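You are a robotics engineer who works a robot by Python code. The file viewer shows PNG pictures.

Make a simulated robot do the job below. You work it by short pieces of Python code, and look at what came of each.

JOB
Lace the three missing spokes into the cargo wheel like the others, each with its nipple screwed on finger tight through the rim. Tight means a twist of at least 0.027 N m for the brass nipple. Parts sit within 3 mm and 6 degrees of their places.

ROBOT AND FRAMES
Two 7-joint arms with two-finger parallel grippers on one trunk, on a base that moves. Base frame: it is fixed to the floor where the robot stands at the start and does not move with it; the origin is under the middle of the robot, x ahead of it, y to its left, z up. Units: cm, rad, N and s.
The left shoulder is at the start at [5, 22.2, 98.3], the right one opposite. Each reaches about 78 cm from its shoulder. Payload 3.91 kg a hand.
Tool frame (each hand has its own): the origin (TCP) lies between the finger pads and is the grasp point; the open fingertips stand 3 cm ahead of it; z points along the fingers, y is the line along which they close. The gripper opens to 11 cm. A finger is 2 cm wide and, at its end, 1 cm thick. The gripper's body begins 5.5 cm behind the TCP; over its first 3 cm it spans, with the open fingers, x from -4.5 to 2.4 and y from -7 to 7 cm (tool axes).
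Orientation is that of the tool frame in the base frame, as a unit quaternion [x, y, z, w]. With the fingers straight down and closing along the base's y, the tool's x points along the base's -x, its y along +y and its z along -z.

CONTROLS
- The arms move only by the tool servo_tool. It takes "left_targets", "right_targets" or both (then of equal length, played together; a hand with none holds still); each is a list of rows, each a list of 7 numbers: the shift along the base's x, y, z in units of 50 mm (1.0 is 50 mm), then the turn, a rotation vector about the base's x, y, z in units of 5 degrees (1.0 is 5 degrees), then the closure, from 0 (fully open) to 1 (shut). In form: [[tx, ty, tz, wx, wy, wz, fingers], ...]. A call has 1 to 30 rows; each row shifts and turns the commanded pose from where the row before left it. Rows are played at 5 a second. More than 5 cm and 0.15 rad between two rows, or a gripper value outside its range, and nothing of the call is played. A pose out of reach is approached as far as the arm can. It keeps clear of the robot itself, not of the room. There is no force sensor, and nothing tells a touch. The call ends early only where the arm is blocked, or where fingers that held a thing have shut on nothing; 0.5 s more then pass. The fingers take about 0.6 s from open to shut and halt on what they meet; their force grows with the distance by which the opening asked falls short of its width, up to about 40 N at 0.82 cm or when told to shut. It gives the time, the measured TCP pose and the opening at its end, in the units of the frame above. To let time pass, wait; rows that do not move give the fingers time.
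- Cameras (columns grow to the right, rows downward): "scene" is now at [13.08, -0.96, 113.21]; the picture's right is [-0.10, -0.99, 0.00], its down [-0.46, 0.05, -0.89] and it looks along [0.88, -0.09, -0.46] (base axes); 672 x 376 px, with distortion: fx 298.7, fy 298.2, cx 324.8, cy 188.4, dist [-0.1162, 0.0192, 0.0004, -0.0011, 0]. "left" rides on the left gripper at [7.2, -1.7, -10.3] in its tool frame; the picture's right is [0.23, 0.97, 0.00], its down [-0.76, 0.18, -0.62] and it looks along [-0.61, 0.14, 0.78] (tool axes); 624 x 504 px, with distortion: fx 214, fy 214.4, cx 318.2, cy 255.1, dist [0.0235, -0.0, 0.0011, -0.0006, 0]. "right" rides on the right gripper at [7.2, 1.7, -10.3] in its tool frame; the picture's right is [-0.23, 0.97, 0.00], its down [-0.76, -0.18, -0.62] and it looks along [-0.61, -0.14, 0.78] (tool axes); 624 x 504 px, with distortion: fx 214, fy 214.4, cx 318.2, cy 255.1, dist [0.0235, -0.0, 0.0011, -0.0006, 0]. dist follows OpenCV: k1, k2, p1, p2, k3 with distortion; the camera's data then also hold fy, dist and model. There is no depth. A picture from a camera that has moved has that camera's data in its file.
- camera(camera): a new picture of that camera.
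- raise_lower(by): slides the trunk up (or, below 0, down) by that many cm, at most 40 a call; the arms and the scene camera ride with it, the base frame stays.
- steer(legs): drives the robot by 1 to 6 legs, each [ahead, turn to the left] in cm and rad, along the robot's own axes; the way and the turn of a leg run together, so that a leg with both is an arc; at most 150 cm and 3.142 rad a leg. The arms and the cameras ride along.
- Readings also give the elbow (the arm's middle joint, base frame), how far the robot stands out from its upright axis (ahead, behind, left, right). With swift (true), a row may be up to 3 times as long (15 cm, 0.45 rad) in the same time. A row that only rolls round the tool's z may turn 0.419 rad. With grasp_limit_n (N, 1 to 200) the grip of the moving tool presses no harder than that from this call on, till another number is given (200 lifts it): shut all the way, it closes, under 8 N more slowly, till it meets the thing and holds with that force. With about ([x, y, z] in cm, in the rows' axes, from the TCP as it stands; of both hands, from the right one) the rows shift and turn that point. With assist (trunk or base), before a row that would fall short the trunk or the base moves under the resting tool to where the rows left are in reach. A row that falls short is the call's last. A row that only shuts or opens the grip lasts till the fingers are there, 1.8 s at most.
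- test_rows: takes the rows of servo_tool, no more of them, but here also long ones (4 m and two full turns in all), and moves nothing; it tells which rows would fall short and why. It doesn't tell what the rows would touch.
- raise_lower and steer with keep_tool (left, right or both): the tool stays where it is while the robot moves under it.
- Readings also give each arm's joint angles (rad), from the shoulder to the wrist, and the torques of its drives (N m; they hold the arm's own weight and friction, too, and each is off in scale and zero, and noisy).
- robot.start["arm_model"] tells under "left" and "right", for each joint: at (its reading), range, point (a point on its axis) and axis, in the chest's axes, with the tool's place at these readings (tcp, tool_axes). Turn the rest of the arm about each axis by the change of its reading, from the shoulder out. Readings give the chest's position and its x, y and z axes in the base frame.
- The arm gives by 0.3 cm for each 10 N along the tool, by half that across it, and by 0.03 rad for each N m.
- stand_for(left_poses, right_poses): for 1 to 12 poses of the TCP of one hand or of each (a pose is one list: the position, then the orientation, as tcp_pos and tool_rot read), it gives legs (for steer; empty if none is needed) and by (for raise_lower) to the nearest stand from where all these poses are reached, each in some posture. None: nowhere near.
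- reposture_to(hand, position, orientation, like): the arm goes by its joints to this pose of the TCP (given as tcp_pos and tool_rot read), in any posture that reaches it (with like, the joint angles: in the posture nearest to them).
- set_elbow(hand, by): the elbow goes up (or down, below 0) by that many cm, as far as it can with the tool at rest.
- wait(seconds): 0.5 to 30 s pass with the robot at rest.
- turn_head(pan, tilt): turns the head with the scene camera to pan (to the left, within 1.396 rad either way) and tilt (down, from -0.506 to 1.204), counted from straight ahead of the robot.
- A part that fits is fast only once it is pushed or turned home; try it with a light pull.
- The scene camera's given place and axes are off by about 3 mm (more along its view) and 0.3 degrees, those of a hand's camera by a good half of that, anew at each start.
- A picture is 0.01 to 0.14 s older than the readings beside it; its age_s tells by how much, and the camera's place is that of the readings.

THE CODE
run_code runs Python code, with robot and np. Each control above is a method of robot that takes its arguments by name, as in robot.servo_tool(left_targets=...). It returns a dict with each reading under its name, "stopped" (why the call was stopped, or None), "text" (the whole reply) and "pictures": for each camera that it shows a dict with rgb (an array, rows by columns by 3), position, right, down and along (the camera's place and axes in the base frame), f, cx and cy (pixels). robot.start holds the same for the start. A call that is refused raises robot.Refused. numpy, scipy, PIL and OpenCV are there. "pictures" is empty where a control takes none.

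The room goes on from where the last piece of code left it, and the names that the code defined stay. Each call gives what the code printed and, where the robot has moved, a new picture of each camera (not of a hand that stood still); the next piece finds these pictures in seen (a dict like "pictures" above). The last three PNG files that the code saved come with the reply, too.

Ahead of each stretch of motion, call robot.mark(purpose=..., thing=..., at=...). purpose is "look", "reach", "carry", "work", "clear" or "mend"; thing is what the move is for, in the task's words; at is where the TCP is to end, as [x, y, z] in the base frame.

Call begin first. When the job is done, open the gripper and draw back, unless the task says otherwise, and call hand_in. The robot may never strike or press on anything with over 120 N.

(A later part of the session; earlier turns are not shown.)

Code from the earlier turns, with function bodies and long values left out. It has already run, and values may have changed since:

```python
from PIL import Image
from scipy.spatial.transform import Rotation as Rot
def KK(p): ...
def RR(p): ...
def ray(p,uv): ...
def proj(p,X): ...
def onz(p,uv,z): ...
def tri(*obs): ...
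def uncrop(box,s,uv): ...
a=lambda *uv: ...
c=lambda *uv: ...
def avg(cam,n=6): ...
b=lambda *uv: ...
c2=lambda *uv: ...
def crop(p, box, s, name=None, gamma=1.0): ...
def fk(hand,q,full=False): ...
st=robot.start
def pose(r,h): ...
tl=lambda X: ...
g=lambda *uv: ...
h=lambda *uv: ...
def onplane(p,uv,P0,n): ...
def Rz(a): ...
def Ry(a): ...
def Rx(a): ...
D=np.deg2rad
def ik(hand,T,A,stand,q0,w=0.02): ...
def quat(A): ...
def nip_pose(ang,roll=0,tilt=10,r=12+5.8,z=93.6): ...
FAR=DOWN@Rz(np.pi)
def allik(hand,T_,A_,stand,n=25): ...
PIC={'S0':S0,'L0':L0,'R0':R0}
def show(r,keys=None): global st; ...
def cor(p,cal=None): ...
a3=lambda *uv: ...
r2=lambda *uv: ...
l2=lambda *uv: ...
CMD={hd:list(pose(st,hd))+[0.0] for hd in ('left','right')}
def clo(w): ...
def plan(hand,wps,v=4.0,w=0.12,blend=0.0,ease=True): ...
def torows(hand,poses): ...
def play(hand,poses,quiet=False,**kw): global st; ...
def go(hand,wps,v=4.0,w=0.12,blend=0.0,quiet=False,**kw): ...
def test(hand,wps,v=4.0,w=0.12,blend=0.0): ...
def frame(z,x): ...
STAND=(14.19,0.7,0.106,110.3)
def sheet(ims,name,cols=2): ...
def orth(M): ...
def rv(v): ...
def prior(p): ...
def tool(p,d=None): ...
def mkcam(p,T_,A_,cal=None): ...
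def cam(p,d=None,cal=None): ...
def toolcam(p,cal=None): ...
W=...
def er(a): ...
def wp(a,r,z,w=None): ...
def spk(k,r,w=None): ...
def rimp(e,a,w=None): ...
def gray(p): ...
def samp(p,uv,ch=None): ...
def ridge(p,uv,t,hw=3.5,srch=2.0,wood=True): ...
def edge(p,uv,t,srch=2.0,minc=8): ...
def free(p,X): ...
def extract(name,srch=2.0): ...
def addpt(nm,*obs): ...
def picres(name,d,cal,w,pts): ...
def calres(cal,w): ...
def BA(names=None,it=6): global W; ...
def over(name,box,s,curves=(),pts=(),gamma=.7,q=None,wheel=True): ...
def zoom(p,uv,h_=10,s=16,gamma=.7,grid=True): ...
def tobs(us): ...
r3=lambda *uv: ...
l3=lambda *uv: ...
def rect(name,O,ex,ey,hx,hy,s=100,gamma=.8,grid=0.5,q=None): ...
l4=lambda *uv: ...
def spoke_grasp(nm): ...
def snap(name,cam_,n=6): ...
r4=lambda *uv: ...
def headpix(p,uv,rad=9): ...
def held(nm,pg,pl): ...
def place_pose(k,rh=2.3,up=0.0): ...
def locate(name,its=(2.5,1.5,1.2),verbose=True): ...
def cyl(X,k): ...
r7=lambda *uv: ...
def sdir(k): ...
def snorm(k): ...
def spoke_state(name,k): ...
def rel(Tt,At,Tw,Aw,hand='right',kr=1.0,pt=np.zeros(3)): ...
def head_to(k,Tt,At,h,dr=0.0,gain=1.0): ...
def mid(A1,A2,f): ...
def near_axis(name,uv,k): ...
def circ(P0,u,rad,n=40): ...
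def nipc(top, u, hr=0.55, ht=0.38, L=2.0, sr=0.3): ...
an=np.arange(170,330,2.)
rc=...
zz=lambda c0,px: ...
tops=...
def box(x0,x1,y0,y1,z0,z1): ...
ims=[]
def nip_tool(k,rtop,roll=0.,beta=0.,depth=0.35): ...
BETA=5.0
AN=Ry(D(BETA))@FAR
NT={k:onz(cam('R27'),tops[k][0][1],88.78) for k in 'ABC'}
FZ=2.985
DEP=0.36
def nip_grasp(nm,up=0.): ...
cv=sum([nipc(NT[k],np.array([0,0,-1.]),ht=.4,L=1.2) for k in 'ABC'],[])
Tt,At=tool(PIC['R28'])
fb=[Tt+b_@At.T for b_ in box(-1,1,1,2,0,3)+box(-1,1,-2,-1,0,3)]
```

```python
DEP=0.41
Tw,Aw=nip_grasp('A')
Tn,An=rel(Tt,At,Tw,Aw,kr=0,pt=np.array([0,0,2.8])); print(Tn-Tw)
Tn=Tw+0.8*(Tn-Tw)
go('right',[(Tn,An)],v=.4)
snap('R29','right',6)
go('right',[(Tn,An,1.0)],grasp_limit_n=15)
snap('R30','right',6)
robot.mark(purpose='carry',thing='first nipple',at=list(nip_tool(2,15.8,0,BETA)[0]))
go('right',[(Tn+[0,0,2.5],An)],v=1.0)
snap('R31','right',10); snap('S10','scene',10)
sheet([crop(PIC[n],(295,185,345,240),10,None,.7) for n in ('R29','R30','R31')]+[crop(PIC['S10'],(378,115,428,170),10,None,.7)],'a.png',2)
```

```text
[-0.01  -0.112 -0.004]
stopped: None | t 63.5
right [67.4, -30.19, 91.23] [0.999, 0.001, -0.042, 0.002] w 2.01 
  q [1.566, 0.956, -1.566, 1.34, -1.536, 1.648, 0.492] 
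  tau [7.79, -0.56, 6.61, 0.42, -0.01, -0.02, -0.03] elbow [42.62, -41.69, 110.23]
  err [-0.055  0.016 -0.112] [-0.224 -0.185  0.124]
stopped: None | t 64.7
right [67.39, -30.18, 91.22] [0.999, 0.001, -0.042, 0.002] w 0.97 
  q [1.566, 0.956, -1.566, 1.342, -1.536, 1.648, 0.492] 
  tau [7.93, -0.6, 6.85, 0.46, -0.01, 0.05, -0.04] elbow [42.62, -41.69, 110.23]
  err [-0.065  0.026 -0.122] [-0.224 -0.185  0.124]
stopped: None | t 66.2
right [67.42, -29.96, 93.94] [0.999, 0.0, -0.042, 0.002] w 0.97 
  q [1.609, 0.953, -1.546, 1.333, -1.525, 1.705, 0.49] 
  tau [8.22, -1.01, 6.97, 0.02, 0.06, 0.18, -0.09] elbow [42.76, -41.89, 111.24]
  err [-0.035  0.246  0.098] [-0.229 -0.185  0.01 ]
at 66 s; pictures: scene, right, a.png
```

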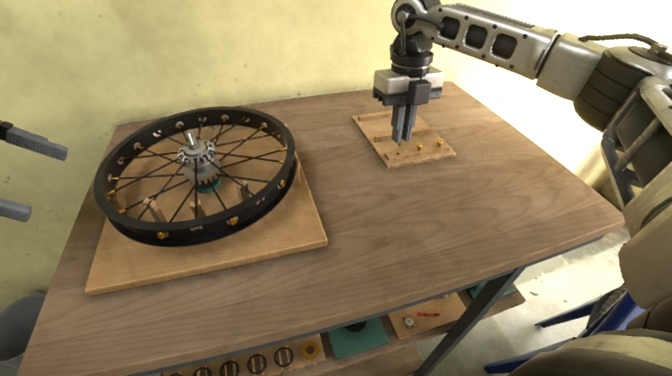

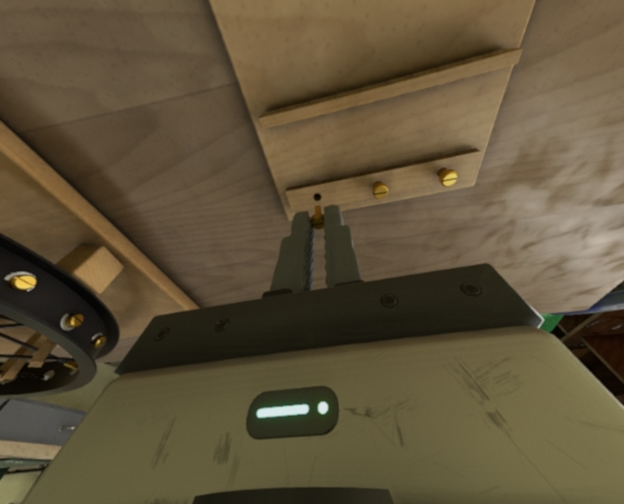

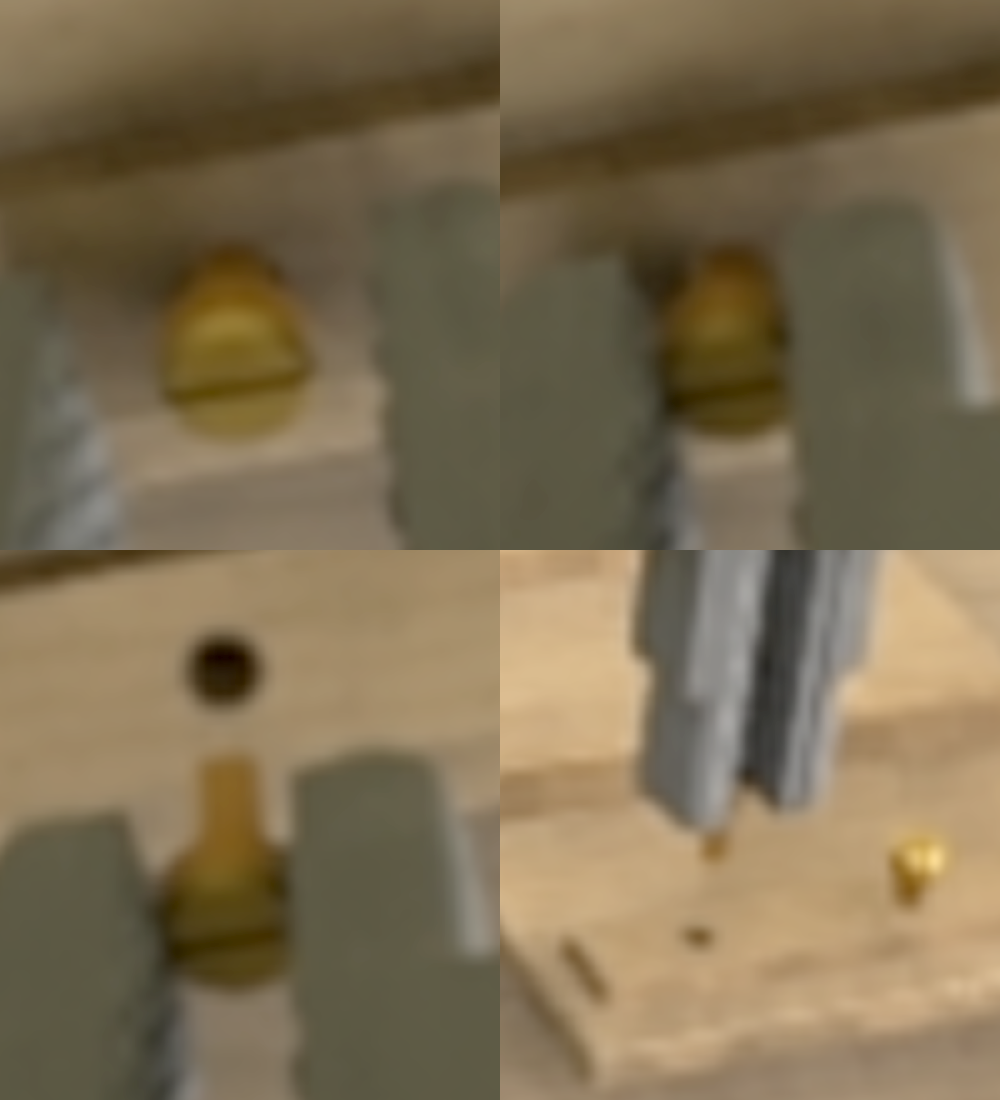

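```python
def resync():
    for hd in ('left','right'):
        t,a_=pose(st,hd); CMD[hd]=[t,a_,CMD[hd][2]]
def getstand():
    c_=st['chest position']; ax=st['chest axes'][0]; return (c_[0],c_[1],np.arctan2(ax[1],ax[0]),c_[2])
r=robot.steer(legs=[[-6.5,0]]); show(r); resync(); STAND=getstand(); print(STAND)
def simpath(hand,ps,every=2):
    q=np.array(st[hand+'_joint angles'])
    for i,(t,a_,g) in enumerate(ps):
        q,e,el=ik(hand,t,a_,STAND,q)
        if i%every==0 or i==len(ps)-1: print(i,'tcp',t.round(1),'wrist',(t-19*a_[:,2]).round(1),'elbow',el.round(1),q.round(2),round(e,2))
K=2
T_,A_=nip_tool(K,18.0,0,BETA); Tc,Ac,_=CMD['right']
wps=[([56,-19,96],mid(Ac,A_,.5)),(T_+sdir(K)*1+[0,-1,1.5],mid(Ac,A_,.93)),(T_,A_)]
ps=plan('right',wps,3.5,.12,1); print(robot.test_rows(right_targets=torows('right',ps))['text'])
simpath('right',ps)
```

```text
stopped: None | t 67.4
left [56.38, 26.24, 100.96] [-0.617, 0.656, -0.297, -0.317] w 11.03 
  q [1.951, 0.787, -2.166, 1.203, -0.281, 1.354, -1.639] 
  tau [11.77, -2.89, 4.97, -1.68, 0.73, -0.05, 0.01] elbow [29.01, 44.79, 117.64]
right [61.1, -30.76, 93.8] [0.999, 0.001, -0.042, 0.002] w 0.97 
  q [1.609, 0.953, -1.546, 1.332, -1.525, 1.705, 0.49] 
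  tau [8.01, -0.91, 6.93, 0.23, 0.03, 0.07, 0.0] elbow [36.36, -42.42, 111.05]
(7.7, 0.01, np.float64(0.10760925817680828), 110.3)
every row is in reach
0 tcp [ 60.9 -30.2  93.9] wrist [ 61.8 -30.4 112.9] elbow [ 35.8 -42.9 111. ] [ 1.61  0.97 -1.54  1.39 -1.53  1.67  0.51] 0.0
2 tcp [ 59.7 -27.6  94.4] wrist [ 57.2 -28.9 113.2] elbow [ 33.4 -45.1 110.8] [ 1.59  1.08 -1.51  1.64 -1.59  1.51  0.6 ] 0.0
4 tcp [ 58.4 -24.5  95. ] wrist [ 51.9 -27.2 112.6] elbow [ 30.8 -46.9 110.4] [ 1.56  1.19 -1.48  1.9  -1.71  1.3   0.71] 0.0
6 tcp [ 57.  -21.4  95.6] wrist [ 47.  -25.7 111.1] elbow [ 28.8 -48.  109.9] [ 1.52  1.27 -1.48  2.11 -1.9   1.1   0.84] 0.0
8 tcp [ 55.6 -18.   95.8] wrist [ 42.8 -24.  108.5] elbow [ 27.6 -48.6 109.1] [ 1.43  1.31 -1.49  2.29 -2.23  0.92  1.04] 0.0
10 tcp [ 54.1 -14.3  95.2] wrist [ 39.2 -21.8 104.3] elbow [ 28.  -48.3 107.2] [ 1.26  1.28 -1.49  2.4  -2.76  0.84  1.33] 0.0
12 tcp [ 52.5 -10.5  94.5] wrist [ 36.6 -19.5  99.7] elbow [ 18.7 -36.7  84.9] [ 0.    0.56 -0.25  2.43 -2.84  0.92  0.41] 0.0
14 tcp [51.5 -6.9 93.5] wrist [ 35.4 -17.   94.5] elbow [ 13.  -30.1  81.8] [-0.17  0.3  -0.24  2.35 -2.84  0.57  0.01] 0.0
16 tcp [51.9 -5.3 92.5] wrist [ 36.1 -15.9  91.3] elbow [ 12.9 -30.2  81.8] [-0.17  0.31 -0.31  2.25 -2.84  0.34 -0.05] 0.0
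at 67 s; pictures: scene, right, left
```

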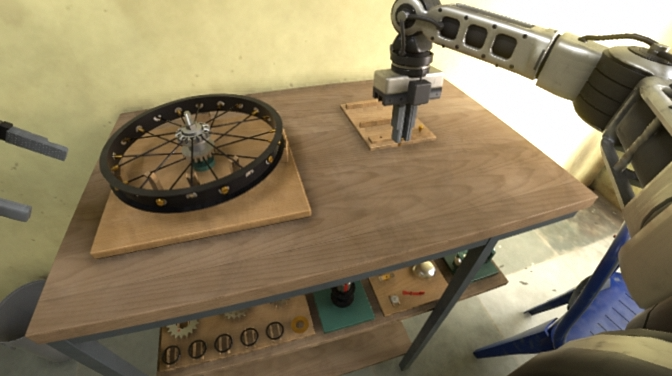

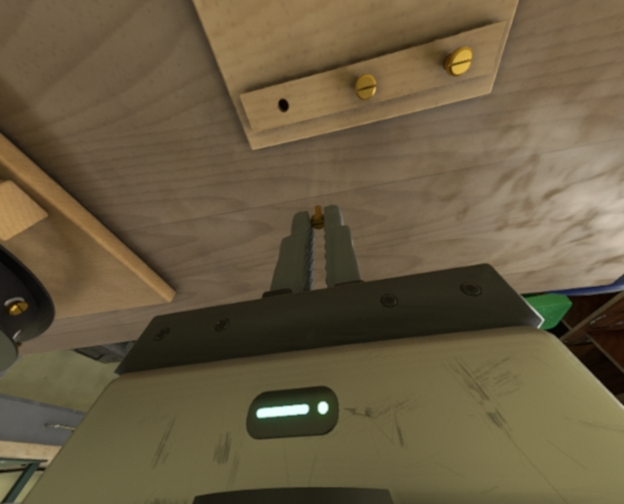

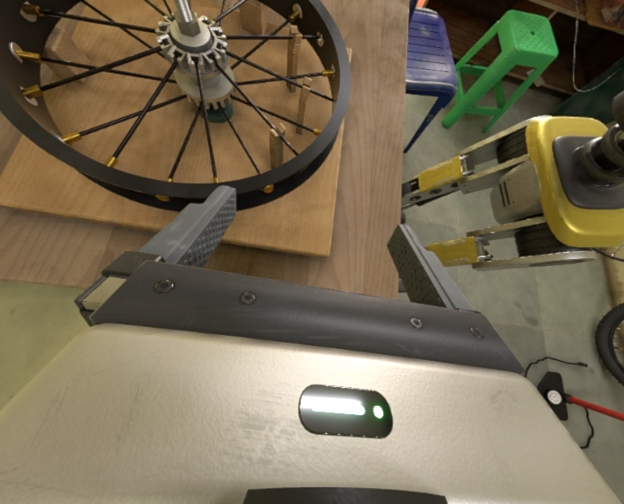

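```python
snap('R32','right',10); snap('L16','left',10); snap('S11','scene',8)
def wfk(hand,q,stand=None):
    bx,by,hd,cz=stand or STAND; t,a_,pts=fk(hand,q,True); return Rz(hd)@t+[bx,by,cz],Rz(hd)@a_,pts@Rz(hd).T+[bx,by,cz]
BODY=np.array([[x,y,z] for x in(-2.3,2.3) for y in(-5.2,5.2) for z in(-5.5,-10.2)]+[[-4.5,y,z] for y in(-1.5,1.5) for z in(-5.5,-9.5)]+[[x,y,3] for x in(-1,1) for y in(-1.6,1.6)]+[[0,0,4.6]]+[[9,y,z] for y in (-1,4.5) for z in (-9.5,-13)])
def clear(t,a_):
    X=t+BODY@a_.T; rr=np.hypot(X[:,0]-W['cx'],X[:,1]-W['cy'])
    return np.hypot(np.clip(rr-15.8,0,None),np.clip(X[:,2]-95,0,None)).min().round(1),(X[:,2].min()-85.55).round(1)
def simjoint(hand,q1,q0=None):
    q0=np.array(st[hand+'_joint angles']) if q0 is None else q0
    for f in np.linspace(0,1,11):
        t,a_,pts=wfk(hand,q0+(q1-q0)*f); print(t.round(1),'wrist',pts[5].round(1),'elbow',pts[3].round(1),'wheel,table',*clear(t,a_))
T_,A_=nip_tool(2,18.0,0,BETA)
T1=T_+[-1.5,-3,3]
q1,e,el=ik('right',T1,A_,STAND,np.array([0.55,0.8,-1.3,2.25,-1.1,-0.7,-1.2])); print(q1,e,el)
simjoint('right',q1)
print(ik('right',*nip_tool(2,15.3,0,BETA),STAND,q1))
```

```text
[ 0.613  1.117 -1.268  2.384 -0.883 -0.774 -1.359] 2.107775814167967e-05 [ 26.785 -46.333  98.558]
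[ 61.1 -30.8  93.9] wrist [ 62.6 -30.8 112.8] elbow [ 36.3 -42.5 111.1] wheel,table 16.9 3.7
[ 61.5 -25.4  90.4] wrist [ 61.2 -28.8 109.1] elbow [ 35.9 -42.8 109.3] wheel,table 12.2 0.4
[ 61.  -19.9  88.2] wrist [ 59.3 -27.1 105.8] elbow [ 35.4 -43.2 107.6] wheel,table 8.6 -1.6
[ 59.8 -14.7  87.3] wrist [ 56.9 -25.4 102.8] elbow [ 34.7 -43.6 105.9] wheel,table 4.0 -2.0
[ 58.2 -10.3  87.5] wrist [ 54.3 -24.  100.2] elbow [ 33.9 -43.9 104.5] wheel,table 0.7 -1.2
[56.4 -6.9 88.7] wrist [ 51.3 -22.7  98. ] elbow [ 32.9 -44.3 103.1] wheel,table 0.0 0.4
[54.9 -4.8 90.4] wrist [ 48.1 -21.5  96.3] elbow [ 31.8 -44.7 101.9] wheel,table 0.0 2.1
[53.5 -4.  92.3] wrist [ 44.8 -20.6  95.1] elbow [ 30.7 -45.1 100.8] wheel,table 0.0 2.9
[52.4 -4.4 93.9] wrist [ 41.4 -19.8  94.4] elbow [ 29.4 -45.5  99.9] wheel,table 0.0 3.9
[51.5 -5.9 95. ] wrist [ 38.  -19.3  94.1] elbow [ 28.1 -45.9  99.1] wheel,table 1.0 4.5
[50.4 -8.3 95.5] wrist [ 34.6 -18.9  94.3] elbow [ 26.8 -46.3  98.6] wheel,table 3.3 4.9
(array([ 0.669,  0.89 , -1.297,  2.18 , -0.855, -0.76 , -1.418]), np.float64(6.807207594328043e-06), array([ 30.318, -41.93 ,  94.762]))
at 67 s; pictures: none, as the robot has not moved
```

```python
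q0=np.array(st['right_joint angles']); res=[]
for dz in (8,11,14):
  for dy in (-3,-7,-11):
    for seed in ([1.0,1.2,-1.4,2.3,-0.5,-0.6,-1.2],[1.4,1.2,-1.8,2.3,-0.7,-0.8,-1.0],[1.8,1.1,-2.1,2.3,-0.8,-0.9,-0.8]):
        T1=T_+[0,dy,dz]; q1,e,el=ik('right',T1,A_,STAND,np.array(seed))
        cl=np.array([clear(*wfk('right',q0+(q1-q0)*f)[:2]) for f in np.linspace(0,1,21)]).min(0)
        print(dz,dy,q1.round(2),round(e,2),el.round(0),cl)
```

```text
8 -3 [ 0.97  1.16 -1.44  2.44 -0.64 -0.81 -1.39] 0.0 [ 29. -47. 103.] [0.  0.8]
8 -3 [ 1.37  1.15 -1.87  2.44 -0.7  -0.92 -1.22] 0.0 [ 31. -46. 107.] [0.  1.4]
8 -3 [ 1.71  1.07 -2.25  2.44 -0.73 -1.03 -1.06] 0.0 [ 33. -45. 111.] [0.  1.9]
8 -7 [ 0.94  1.33 -1.41  2.44 -0.76 -0.7  -1.22] 0.0 [ 25. -49. 105.] [0.  0.4]
8 -7 [ 1.36  1.33 -1.87  2.44 -0.81 -0.77 -1.11] 0.0 [ 27. -49. 108.] [0. 1.]
8 -7 [ 1.73  1.27 -2.27  2.44 -0.85 -0.86 -1.  ] 0.0 [ 28. -48. 111.] [0.  1.5]
8 -11 [ 0.93  1.49 -1.42  2.42 -0.96 -0.6  -0.97] 0.0 [ 22. -50. 108.] [ 3.2 -0.2]
8 -11 [ 1.35  1.49 -1.85  2.42 -0.98 -0.63 -0.93] 0.0 [ 22. -50. 109.] [3.4 0.5]
8 -11 [ 1.72  1.47 -2.23  2.42 -0.99 -0.66 -0.9 ] 0.0 [ 23. -50. 110.] [3.8 1.1]
11 -3 [ 1.07  1.18 -1.42  2.49 -0.49 -0.82 -1.46] 0.0 [ 30. -47. 104.] [0.  1.9]
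11 -3 [ 1.47  1.17 -1.85  2.49 -0.56 -0.9  -1.28] 0.0 [ 31. -47. 108.] [0.  2.4]
11 -3 [ 1.82  1.1  -2.23  2.49 -0.61 -0.99 -1.1 ] 0.0 [ 33. -46. 113.] [0.  2.8]
11 -7 [ 1.02  1.36 -1.38  2.49 -0.59 -0.68 -1.3 ] 0.0 [ 25. -49. 106.] [0.  1.6]
11 -7 [ 1.45  1.36 -1.83  2.49 -0.65 -0.73 -1.19] 0.0 [ 26. -49. 109.] [0.  2.1]
11 -7 [ 1.83  1.31 -2.24  2.49 -0.7  -0.8  -1.08] 0.0 [ 27. -49. 111.] [0.1 2.6]
11 -11 [ 1.    1.53 -1.37  2.47 -0.78 -0.56 -1.06] 0.0 [ 21. -51. 109.] [3.1 1.1]
11 -11 [ 1.42  1.53 -1.79  2.47 -0.8  -0.57 -1.03] 0.0 [ 21. -51. 109.] [3.3 1.8]
11 -11 [ 1.78  1.52 -2.16  2.47 -0.81 -0.58 -1.01] 0.0 [ 22. -51. 110.] [3.8 2.4]
14 -3 [ 0.5   0.99 -0.65  2.49 -0.06 -0.72 -2.03] 0.61 [ 27. -45.  96.] [0.  2.3]
14 -3 [ 0.55  1.03 -0.71  2.49 -0.1  -0.72 -1.96] 0.61 [ 28. -45.  97.] [0.  2.3]
14 -3 [ 2.22  0.96 -2.55  2.49 -0.56 -1.04 -0.89] 0.61 [ 33. -43. 120.] [0.  3.6]
14 -7 [ 0.4   1.24 -0.56  2.49 -0.17 -0.56 -1.76] 0.68 [ 24. -49. 101.] [0.3 2. ]
14 -7 [ 0.43  1.26 -0.6   2.49 -0.2  -0.56 -1.72] 0.68 [ 24. -49. 102.] [0.4 2. ]
14 -7 [ 2.23  1.26 -2.55  2.49 -0.65 -0.78 -0.97] 0.68 [ 27. -48. 115.] [0.9 3.6]
14 -11 [ 0.15  1.53 -0.38  2.49 -0.54 -0.49 -1.23] 0.16 [ 20. -51. 109.] [3.9 1. ]
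14 -11 [ 0.39  1.54 -0.62  2.49 -0.56 -0.5  -1.2 ] 0.16 [ 21. -51. 109.] [3.7 1.3]
14 -11 [ 0.73  1.55 -0.97  2.49 -0.58 -0.5  -1.18] 0.16 [ 21. -51. 109.] [3.4 1.7]
at 67 s; pictures: none, as the robot has not moved
```

```python
Tc,Ac,_=CMD['right']
for Ta,f in (([56,-25,99],.3),([54,-22,100],.4),([53,-20,101],.45),([55,-23,102],.4)):
    qa,e,el=ik('right',Ta,mid(Ac,A_,f),STAND,q0); print(Ta,f,qa.round(2),e)
    for T1 in ([50,-11,99],[50,-13,101],[49,-11,100]):
        q1,e,el=ik('right',T1,A_,STAND,np.array([1.0,1.2,-1.5,2.3,-0.8,-0.7,-1.2]))
        cl=np.array([clear(*wfk('right',qa+(q1-qa)*f_)[:2]) for f_ in np.linspace(0,1,21)]).min(0)
        print('    ',T1,q1.round(2),round(e,2),el.round(0),cl)
```

```text
[56, -25, 99] 0.3 [ 1.63  1.28 -1.44  2.01 -1.66  1.34  0.72] 2.9675465740890806e-05
     [50, -11, 99] [ 0.95  1.29 -1.53  2.48 -0.83 -0.8  -1.23] 0.0 [ 26. -49. 104.] [4.6 7.7]
     [50, -13, 101] [ 0.1   1.25 -0.54  2.49 -0.65 -0.53 -1.47] 0.43 [ 21. -49. 100.] [5.8 7.9]
     [49, -11, 100] [ 0.1   1.13 -0.59  2.49 -0.64 -0.55 -1.61] 0.8 [ 21. -47.  97.] [5.4 7.6]
[54, -22, 100] 0.4 [ 1.62  1.34 -1.42  2.21 -1.78  1.21  0.84] 3.996527367448619e-05
     [50, -11, 99] [ 0.95  1.29 -1.53  2.48 -0.83 -0.8  -1.23] 0.0 [ 26. -49. 104.] [6.7 8.4]
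     [50, -13, 101] [ 0.1   1.25 -0.54  2.49 -0.65 -0.53 -1.47] 0.43 [ 21. -49. 100.] [7.5 9.5]
     [49, -11, 100] [ 0.1   1.13 -0.59  2.49 -0.64 -0.55 -1.61] 0.8 [ 21. -47.  97.] [7.3 8.9]
[53, -20, 101] 0.45 [ 1.62  1.35 -1.41  2.3  -1.86  1.17  0.92] 4.529176905307364e-05
     [50, -11, 99] [ 0.95  1.29 -1.53  2.48 -0.83 -0.8  -1.23] 0.0 [ 26. -49. 104.] [6.8 8.4]
     [50, -13, 101] [ 0.1   1.25 -0.54  2.49 -0.65 -0.53 -1.47] 0.43 [ 21. -49. 100.] [ 8.1 10.1]
     [49, -11, 100] [ 0.1   1.13 -0.59  2.49 -0.64 -0.55 -1.61] 0.8 [ 21. -47.  97.] [7.5 8.9]
[55, -23, 102] 0.4 [ 1.66  1.34 -1.4   2.15 -1.72  1.25  0.77] 3.593284417963769e-05
     [50, -11, 99] [ 0.95  1.29 -1.53  2.48 -0.83 -0.8  -1.23] 0.0 [ 26. -49. 104.] [6.1 8.4]
     [50, -13, 101] [ 0.1   1.25 -0.54  2.49 -0.65 -0.53 -1.47] 0.43 [ 21. -49. 100.] [ 7.1 10.1]
     [49, -11, 100] [ 0.1   1.13 -0.59  2.49 -0.64 -0.55 -1.61] 0.8 [ 21. -47.  97.] [6.7 8.9]
at 67 s; pictures: none, as the robot has not moved
```

```python
go('right',[([55,-23,101],mid(Ac,A_,.38))],v=3.5)
T1=np.array([50.3,-11.5,98.])
q1,e,el=ik('right',T1,A_,STAND,np.array([0.95,1.2,-1.5,2.3,-0.8,-0.7,-1.2])); qa=np.array(st['right_joint angles'])
cl=np.array([clear(*wfk('right',qa+(q1-qa)*f_)[:2]) for f_ in np.linspace(0,1,21)]).min(0); print(q1,cl)
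def repost(hand,T1,A1,like):
    r=robot.reposture_to(hand=hand,position=[float(x) for x in T1],orientation=[float(x) for x in quat(A1)],like=[float(x) for x in like]); show(r,[hand])
    CMD[hand]=[np.array(T1,float),A1,CMD[hand][2]]
    if r['stopped']: resync()
    return r
if cl.min()>5:
    repost('right',T1,A_,q1)
    snap('R33','right',10); snap('L17','left',10); snap('S12','scene',10)
    for n in ('R33','L17','S12'): locate(n)
    Image.fromarray(over('R33',(100,100,500,300),3.5,wheel=False)).save('a.png')
```

```text
stopped: None | t 69.5
right [54.81, -22.98, 101.06] [0.955, 0.088, 0.269, -0.092] w 0.97 
  q [1.627, 1.328, -1.382, 2.143, -1.712, 1.265, 0.77] 
  tau [4.68, -1.18, 7.12, -1.04, -0.22, -0.61, -0.12] elbow [27.07, -48.65, 110.89]
  err [-0.19  0.02  0.06] [0.242 0.065 0.333]
[ 0.907  1.295 -1.512  2.448 -0.892 -0.779 -1.187] [5.6 7.4]
Traceback (most recent call last):
  File "code48", line 12, in <module>
    repost('right',T1,A_,q1)
    ~~~~~~^^^^^^^^^^^^^^^^^^
  File "code48", line 7, in repost
    r=robot.reposture_to(hand=hand,position=[float(x) for x in T1],orientation=[float(x) for x in quat(A1)],like=[float(x) for x in like]); show(r,[hand])
Refused: it found no way there; nothing moved
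at 69 s; pictures: scene, right
```

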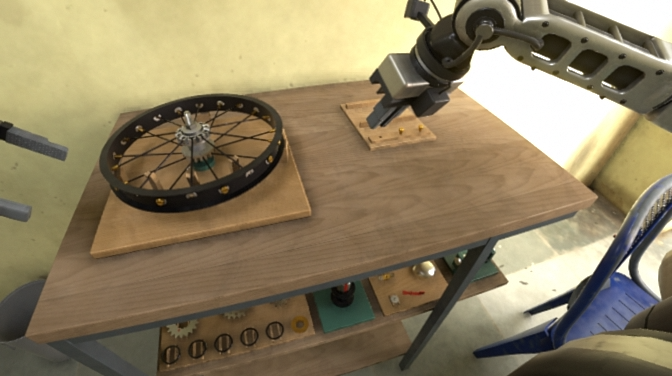

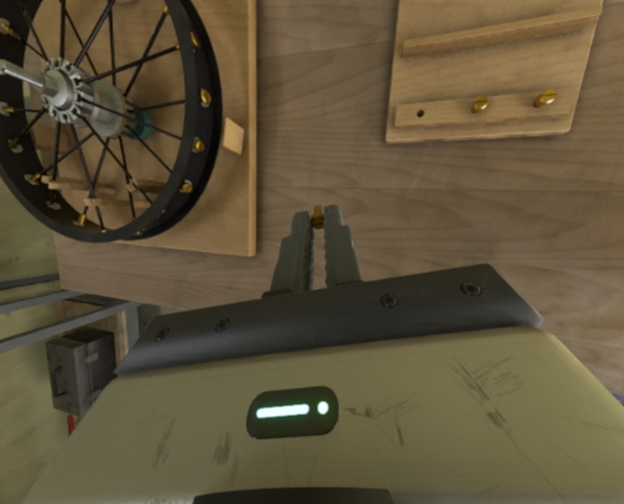

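```python
for T1 in ([54,-11,100.5],[56,-13,101],[57,-16,101]):
    T1=np.array(T1,float)
    q1,e,el=ik('right',T1,A_,STAND,np.array([1.2,1.2,-1.5,2.2,-0.8,-0.7,-1.2]))
    cl=np.array([clear(*wfk('right',qa+(q1-qa)*f_)[:2]) for f_ in np.linspace(0,1,21)]).min(0); print(T1,q1,cl)
    if cl.min()<4: continue
    try:
        repost('right',T1,A_,q1); break
    except robot.Refused as ex: print(ex)
```

```text
[ 54.  -11.  100.5] [ 1.131  1.25  -1.575  2.375 -0.719 -0.722 -1.212] [5.8 9.9]
it found no way there; nothing moved
[ 56. -13. 101.] [ 1.149  1.295 -1.545  2.31  -0.747 -0.621 -1.128] [ 5.8 10.4]
it found no way there; nothing moved
[ 57. -16. 101.] [ 1.134  1.375 -1.519  2.26  -0.876 -0.525 -0.966] [ 5.6 10.4]
it found no way there; nothing moved
at 69 s; pictures: scene
```

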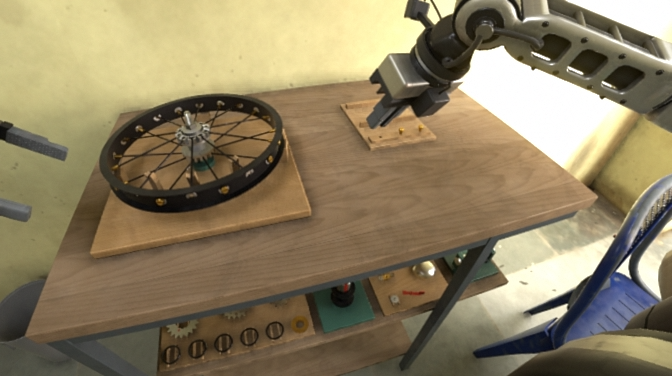

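```python
simjoint('right',q1)
for qq in ([1.5,1.33,-1.4,2.14,-1.6,-0.35,0.3],[1.35,1.33,-1.5,2.1,-1.3,-0.4,-0.2],[1.3,1.33,-1.55,2.15,-1.5,-0.6,-0.2]):
    qq=np.array(qq); print(qq); simjoint('right',qq); print(wfk('right',qq)[1])
```

```text
[ 54.8 -23.  101.2] wrist [ 45.4 -27.3 117.1] elbow [ 27.1 -48.8 111.2] wheel,table 14.4 11.7
[ 54.3 -19.6 100.1] wrist [ 45.4 -27.1 115.2] elbow [ 27.  -48.9 110.7] wheel,table 11.3 10.9
[ 53.6 -16.6  99.7] wrist [ 45.4 -27.  113.4] elbow [ 26.9 -48.9 110.3] wheel,table 8.6 10.9
[ 53.1 -14.1  99.8] wrist [ 45.3 -26.9 111.5] elbow [ 26.8 -49.  109.8] wheel,table 6.7 11.2
[ 52.8 -12.3 100.3] wrist [ 45.  -26.8 109.7] elbow [ 26.6 -49.  109.4] wheel,table 5.7 12.0
[ 52.8 -11.1 101. ] wrist [ 44.6 -26.7 108. ] elbow [ 26.4 -49.1 108.9] wheel,table 5.7 13.0
[ 53.2 -10.6 101.7] wrist [ 44.2 -26.7 106.2] elbow [ 26.2 -49.2 108.5] wheel,table 6.3 12.9
[ 54.  -10.9 102.2] wrist [ 43.6 -26.6 104.5] elbow [ 26.  -49.2 108.2] wheel,table 6.9 12.7
[ 55.  -11.9 102.3] wrist [ 42.9 -26.6 102.9] elbow [ 25.7 -49.3 107.8] wheel,table 7.4 12.3
[ 56.1 -13.7 102. ] wrist [ 42.1 -26.6 101.3] elbow [ 25.5 -49.4 107.4] wheel,table 7.6 11.5
[ 57. -16. 101.] wrist [ 41.2 -26.5  99.8] elbow [ 25.2 -49.4 107.1] wheel,table 7.9 10.4
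[ 1.5   1.33 -1.4   2.14 -1.6  -0.35  0.3 ]
[ 54.8 -23.  101.2] wrist [ 45.4 -27.3 117.1] elbow [ 27.1 -48.8 111.2] wheel,table 14.4 11.7
[ 55.8 -20.7 102.2] wrist [ 45.5 -27.3 116.7] elbow [ 27.1 -48.8 111.1] wheel,table 12.2 13.1
[ 56.6 -18.5 103.5] wrist [ 45.6 -27.3 116.2] elbow [ 27.1 -48.8 111. ] wheel,table 10.3 14.9
[ 57.2 -16.6 105.2] wrist [ 45.6 -27.3 115.8] elbow [ 27.1 -48.8 110.8] wheel,table 9.9 16.7
[ 57.6 -15.  107.1] wrist [ 45.7 -27.3 115.4] elbow [ 27.1 -48.8 110.7] wheel,table 11.0 18.9
[ 57.8 -13.7 109.3] wrist [ 45.8 -27.3 115. ] elbow [ 27.1 -48.8 110.6] wheel,table 12.9 20.8
[ 57.8 -12.8 111.6] wrist [ 45.9 -27.3 114.5] elbow [ 27.1 -48.8 110.5] wheel,table 15.1 22.2
[ 57.7 -12.3 114. ] wrist [ 45.9 -27.3 114.1] elbow [ 27.1 -48.8 110.4] wheel,table 17.8 23.7
[ 57.3 -12.3 116.4] wrist [ 46.  -27.3 113.7] elbow [ 27.1 -48.8 110.2] wheel,table 19.2 24.8
[ 56.8 -12.6 118.7] wrist [ 46.  -27.3 113.2] elbow [ 27.1 -48.8 110.1] wheel,table 20.5 25.9
[ 56.1 -13.4 121. ] wrist [ 46.1 -27.3 112.8] elbow [ 27.1 -48.8 110. ] wheel,table 22.0 27.1
[[-0.067  0.846  0.529]
 [-0.469 -0.495  0.732]
 [ 0.881 -0.199  0.43 ]]
[ 1.35  1.33 -1.5   2.1  -1.3  -0.4  -0.2 ]
[ 54.8 -23.  101.2] wrist [ 45.4 -27.3 117.1] elbow [ 27.1 -48.8 111.2] wheel,table 14.4 11.7
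[ 55.4 -20.4 101.1] wrist [ 45.7 -27.3 116. ] elbow [ 27.1 -48.8 110.9] wheel,table 11.8 12.0
[ 55.8 -18.1 101.5] wrist [ 46.  -27.4 114.8] elbow [ 27.1 -48.8 110.6] wheel,table 9.3 12.7
[ 56.3 -16.1 102.2] wrist [ 46.2 -27.4 113.7] elbow [ 27.1 -48.8 110.4] wheel,table 7.7 13.6
[ 56.7 -14.6 103.1] wrist [ 46.4 -27.5 112.5] elbow [ 27.1 -48.8 110.1] wheel,table 7.3 14.8
[ 57.2 -13.5 104.3] wrist [ 46.6 -27.6 111.3] elbow [ 27.1 -48.8 109.8] wheel,table 8.1 16.3
[ 57.8 -12.9 105.6] wrist [ 46.7 -27.6 110.2] elbow [ 27.1 -48.8 109.5] wheel,table 9.4 16.8
[ 58.4 -12.8 107. ] wrist [ 46.7 -27.7 109. ] elbow [ 27.1 -48.8 109.3] wheel,table 10.8 17.3
[ 59.  -13.3 108.3] wrist [ 46.8 -27.8 107.8] elbow [ 27.  -48.8 109. ] wheel,table 12.6 17.8
[ 59.7 -14.3 109.5] wrist [ 46.7 -27.9 106.6] elbow [ 27.  -48.8 108.7] wheel,table 14.3 17.9
[ 60.3 -15.8 110.5] wrist [ 46.7 -28.  105.4] elbow [ 26.9 -48.9 108.5] wheel,table 14.8 17.9
[[-0.063  0.692  0.719]
 [-0.326 -0.695  0.641]
 [ 0.943 -0.194  0.269]]
[ 1.3   1.33 -1.55  2.15 -1.5  -0.6  -0.2 ]
[ 54.8 -23.  101.2] wrist [ 45.4 -27.3 117.1] elbow [ 27.1 -48.8 111.2] wheel,table 14.4 11.7
[ 55.5 -20.3 101. ] wrist [ 45.6 -27.2 115.7] elbow [ 27.1 -48.8 110.9] wheel,table 11.6 11.9
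[ 56.1 -17.8 101.3] wrist [ 45.8 -27.1 114.2] elbow [ 27.1 -48.8 110.5] wheel,table 8.8 12.6
[ 56.5 -15.6 101.9] wrist [ 46.  -27.1 112.8] elbow [ 27.1 -48.8 110.2] wheel,table 7.1 13.4
[ 56.8 -13.9 102.8] wrist [ 46.1 -27.1 111.4] elbow [ 27.1 -48.8 109.9] wheel,table 6.8 14.6
[ 57.  -12.7 104. ] wrist [ 46.1 -27.1 109.9] elbow [ 27.1 -48.8 109.5] wheel,table 7.8 15.6
[ 57.2 -12.  105.3] wrist [ 46.  -27.  108.5] elbow [ 27.1 -48.8 109.2] wheel,table 9.1 16.0
[ 57.3 -11.9 106.7] wrist [ 45.9 -27.  107. ] elbow [ 27.  -48.8 108.9] wheel,table 10.7 16.5
[ 57.4 -12.3 108.1] wrist [ 45.6 -27.  105.6] elbow [ 27.  -48.8 108.6] wheel,table 12.6 16.6
[ 57.4 -13.3 109.3] wrist [ 45.4 -27.1 104.2] elbow [ 26.9 -48.9 108.2] wheel,table 13.8 16.7
[ 57.4 -14.8 110.4] wrist [ 45.  -27.1 102.8] elbow [ 26.8 -48.9 107.9] wheel,table 14.3 16.8
[[-0.227  0.727  0.648]
 [-0.339 -0.683  0.647]
 [ 0.913 -0.073  0.401]]
at 69 s; pictures: none, as the robot has not moved
```

```python
for qq in ([1.2,1.3,-1.55,2.15,-1.3,-0.6,-0.5],[1.3,1.33,-1.55,2.15,-1.5,-0.6,-0.2],[1.3,1.3,-1.5,2.1,-1.6,-0.45,0.3]):
    t,a_,_=wfk('right',np.array(qq)); print(t)
    try:
        repost('right',t,orth(a_),qq); break
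    except robot.Refused as ex: print(ex)
```

```text
[ 58.443 -14.836 105.273]
it found no way there; nothing moved
[ 57.351 -14.795 110.406]
it found no way there; nothing moved
[ 58.377 -13.454 109.771]
it found no way there; nothing moved
at 69 s; pictures: scene
```

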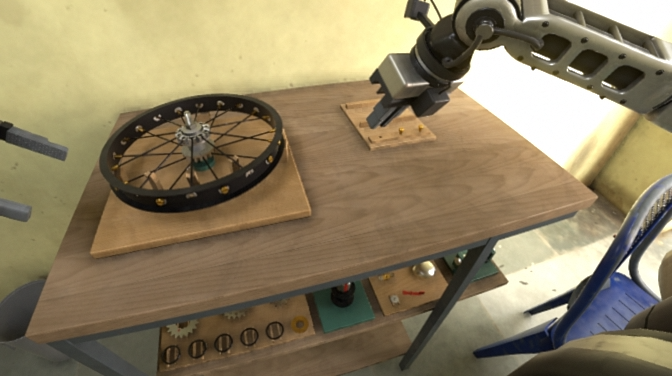

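```python
def jointrows(hand,qs,Tend=None,Aend=None,v=3.5,w=0.13,g=None):
    """tool poses along a joint-space polyline, offsets blended out"""
    q0=np.array(st[hand+'_joint angles']); Q=np.array([q0]+list(qs)); u=np.r_[0,np.cumsum(np.linalg.norm(np.diff(Q,axis=0),axis=1))]; u/=u[-1]
    from scipy.interpolate import PchipInterpolator
    sp=PchipInterpolator(u,Q); fs=np.linspace(0,1,41); P_=[wfk(hand,sp(f))[:2] for f in fs]
    d0=CMD[hand][0]-P_[0][0]; r0=Rot.from_matrix(CMD[hand][1]@P_[0][1].T).as_rotvec()
    d1=np.zeros(3) if Tend is None else Tend-P_[-1][0]; r1=np.zeros(3) if Aend is None else Rot.from_matrix(Aend@P_[-1][1].T).as_rotvec()
    g0=CMD[hand][2]; g=g0 if g is None else g
    return [(t+d0*(1-f)+d1*f,orth(rv(r0*(1-f)+r1*f)@a_),g0+(g-g0)*f) for f,(t,a_) in zip(fs,P_)][1:]
T1=np.array([52,-10,98.5])
q1,e,el=ik('right',T1,A_,STAND,np.array([1.1,1.2,-1.5,2.2,-0.8,-0.7,-1.2])); print(q1)
ps=plan('right',jointrows('right',[q1],T1,A_),3.5,.13)
print(len(ps),np.array([clear(t,a_) for t,a_,g in ps]).min(0))
tr=robot.test_rows(right_targets=torows('right',ps))['text']; print(tr)
if 'every row' in tr:
    play('right',ps)
    snap('R33','right',10); snap('L17','left',10); snap('S12','scene',10)
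    for n in ('R33','L17','S12'): locate(n)
    Image.fromarray(over('R33',(100,100,500,300),3.5,wheel=False)).save('a.png')
```

```text
[ 1.016  1.218 -1.565  2.405 -0.801 -0.794 -1.232]
18 [4.9 7.9]
every row is in reach
stopped: None | t 73.4
right [52.01, -9.97, 98.58] [0.656, 0.202, 0.695, -0.213] w 0.97 
  q [1.302, 1.208, -1.876, 2.403, -0.834, -0.86, -1.133] 
  tau [4.0, 0.92, 5.65, 3.53, -0.94, -0.53, 0.04] elbow [29.51, -47.15, 106.66]
  err [0.01 0.03 0.08] [-0.171  0.119  0.362]
R33 19 95 d [-0.027 -0.033 -0.081] [-0.106  0.086 -0.045] rms 1.43
L17 91 51 d [-0.056 -0.042  0.04 ] [-0.039  0.008 -0.012] rms 1.04
S12 78 118 d [-0.011 -0.026  0.019] [ 0.016  0.012 -0.003] rms 0.99
at 73 s; pictures: scene, right, a.png
```

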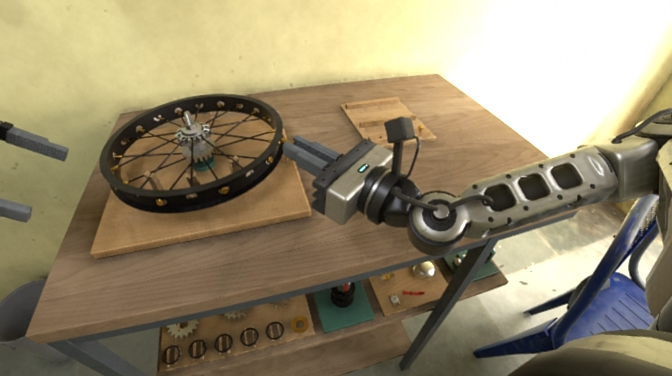

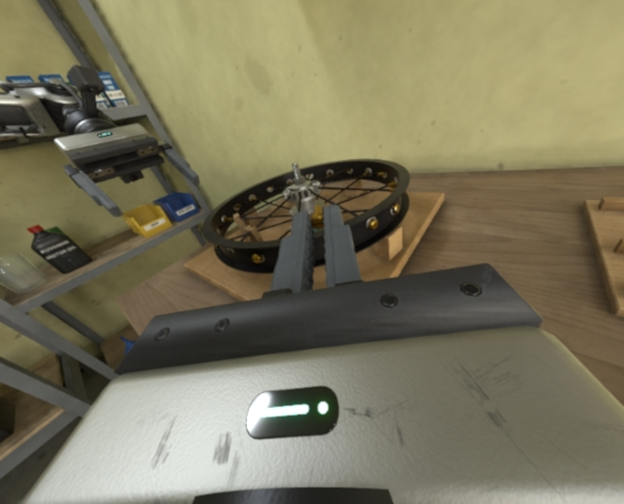

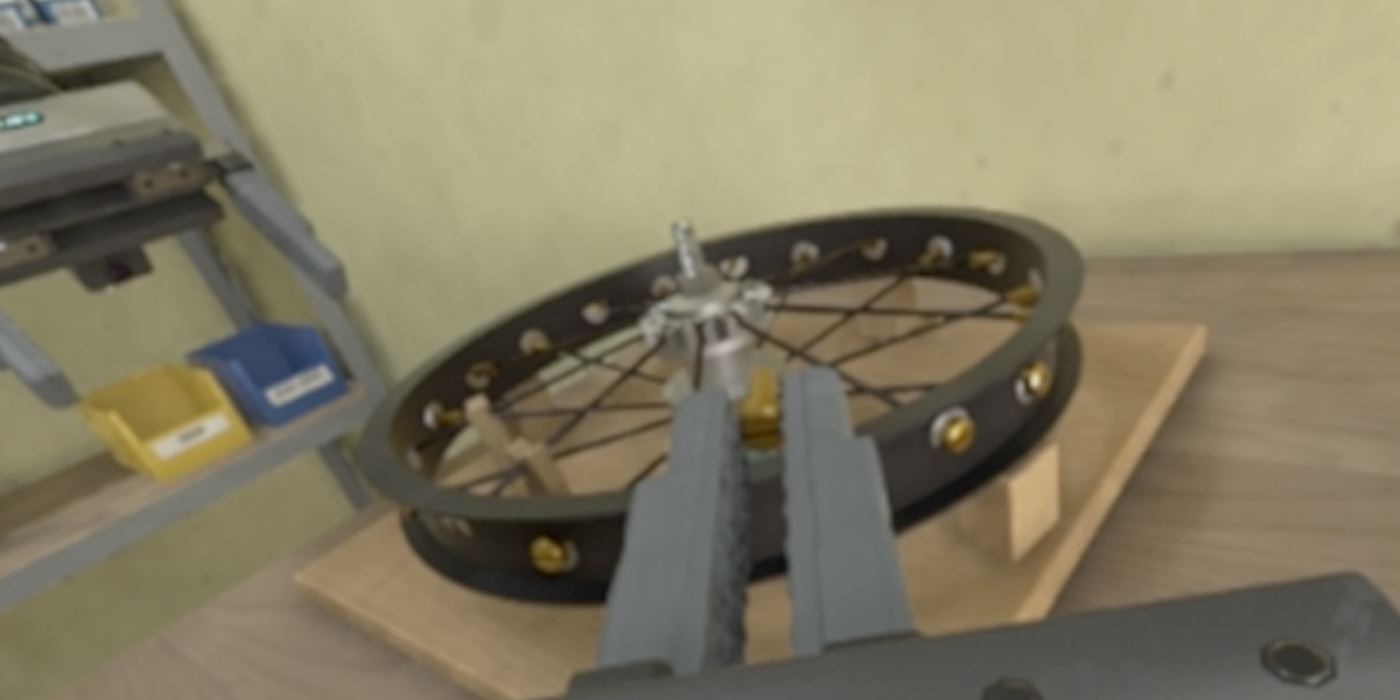

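```python
T_,A_=nip_tool(K,18.2,0,BETA,DEP)
ps=plan('right',[(T_+0.5*sdir(K)+[0,-.5,.7],A_),(T_,A_)],2.5,.13,.5)
tr=robot.test_rows(right_targets=torows('right',ps))['text']; print(tr)
if 'every row' in tr:
    play('right',ps)
    snap('R34','right',12); snap('L18','left',12); snap('S13','scene',12)
    for n in ('R34','L18','S13'): locate(n)
    sheet([crop(PIC['R34'],(150,120,470,260),4.5,None,.6),over('R34',(150,120,470,260),4.5,gamma=.6)],'a.png',1)
    u=proj(cam('L18'),spk(K,16.5)); v=proj(cam('S13'),spk(K,16.5)); print(u,v)
    sheet([crop(PIC['R34'],(293,180,343,230),14,None,.6),zoom('L18',u,24,14,.6,False),zoom('S13',v,24,14,.6,False)],'b.png',2)
```

```text
every row is in reach
stopped: None | t 75.1
right [51.73, -5.62, 92.57] [0.656, 0.201, 0.696, -0.213] w 0.97 
  q [1.173, 0.958, -1.937, 2.26, -0.941, -1.044, -1.127] 
  tau [5.47, 0.38, 5.52, 4.86, -0.86, -0.47, -0.05] elbow [34.44, -42.86, 102.79]
  err [-0.019 -0.215  0.119] [-0.069  0.068  0.262]
R34 22 119 d [-0.11   0.081  0.003] [-0.045  0.079  0.054] rms 1.33
L18 90 51 d [-0.055 -0.049  0.034] [-0.036 -0.006 -0.015] rms 1.0
S13 78 121 d [-0.009 -0.017  0.02 ] [ 0.016  0.014 -0.011] rms 1.0
[333.091  36.38 ] [257.19  178.894]
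at 75 s; pictures: scene, right, a.png, b.png
```

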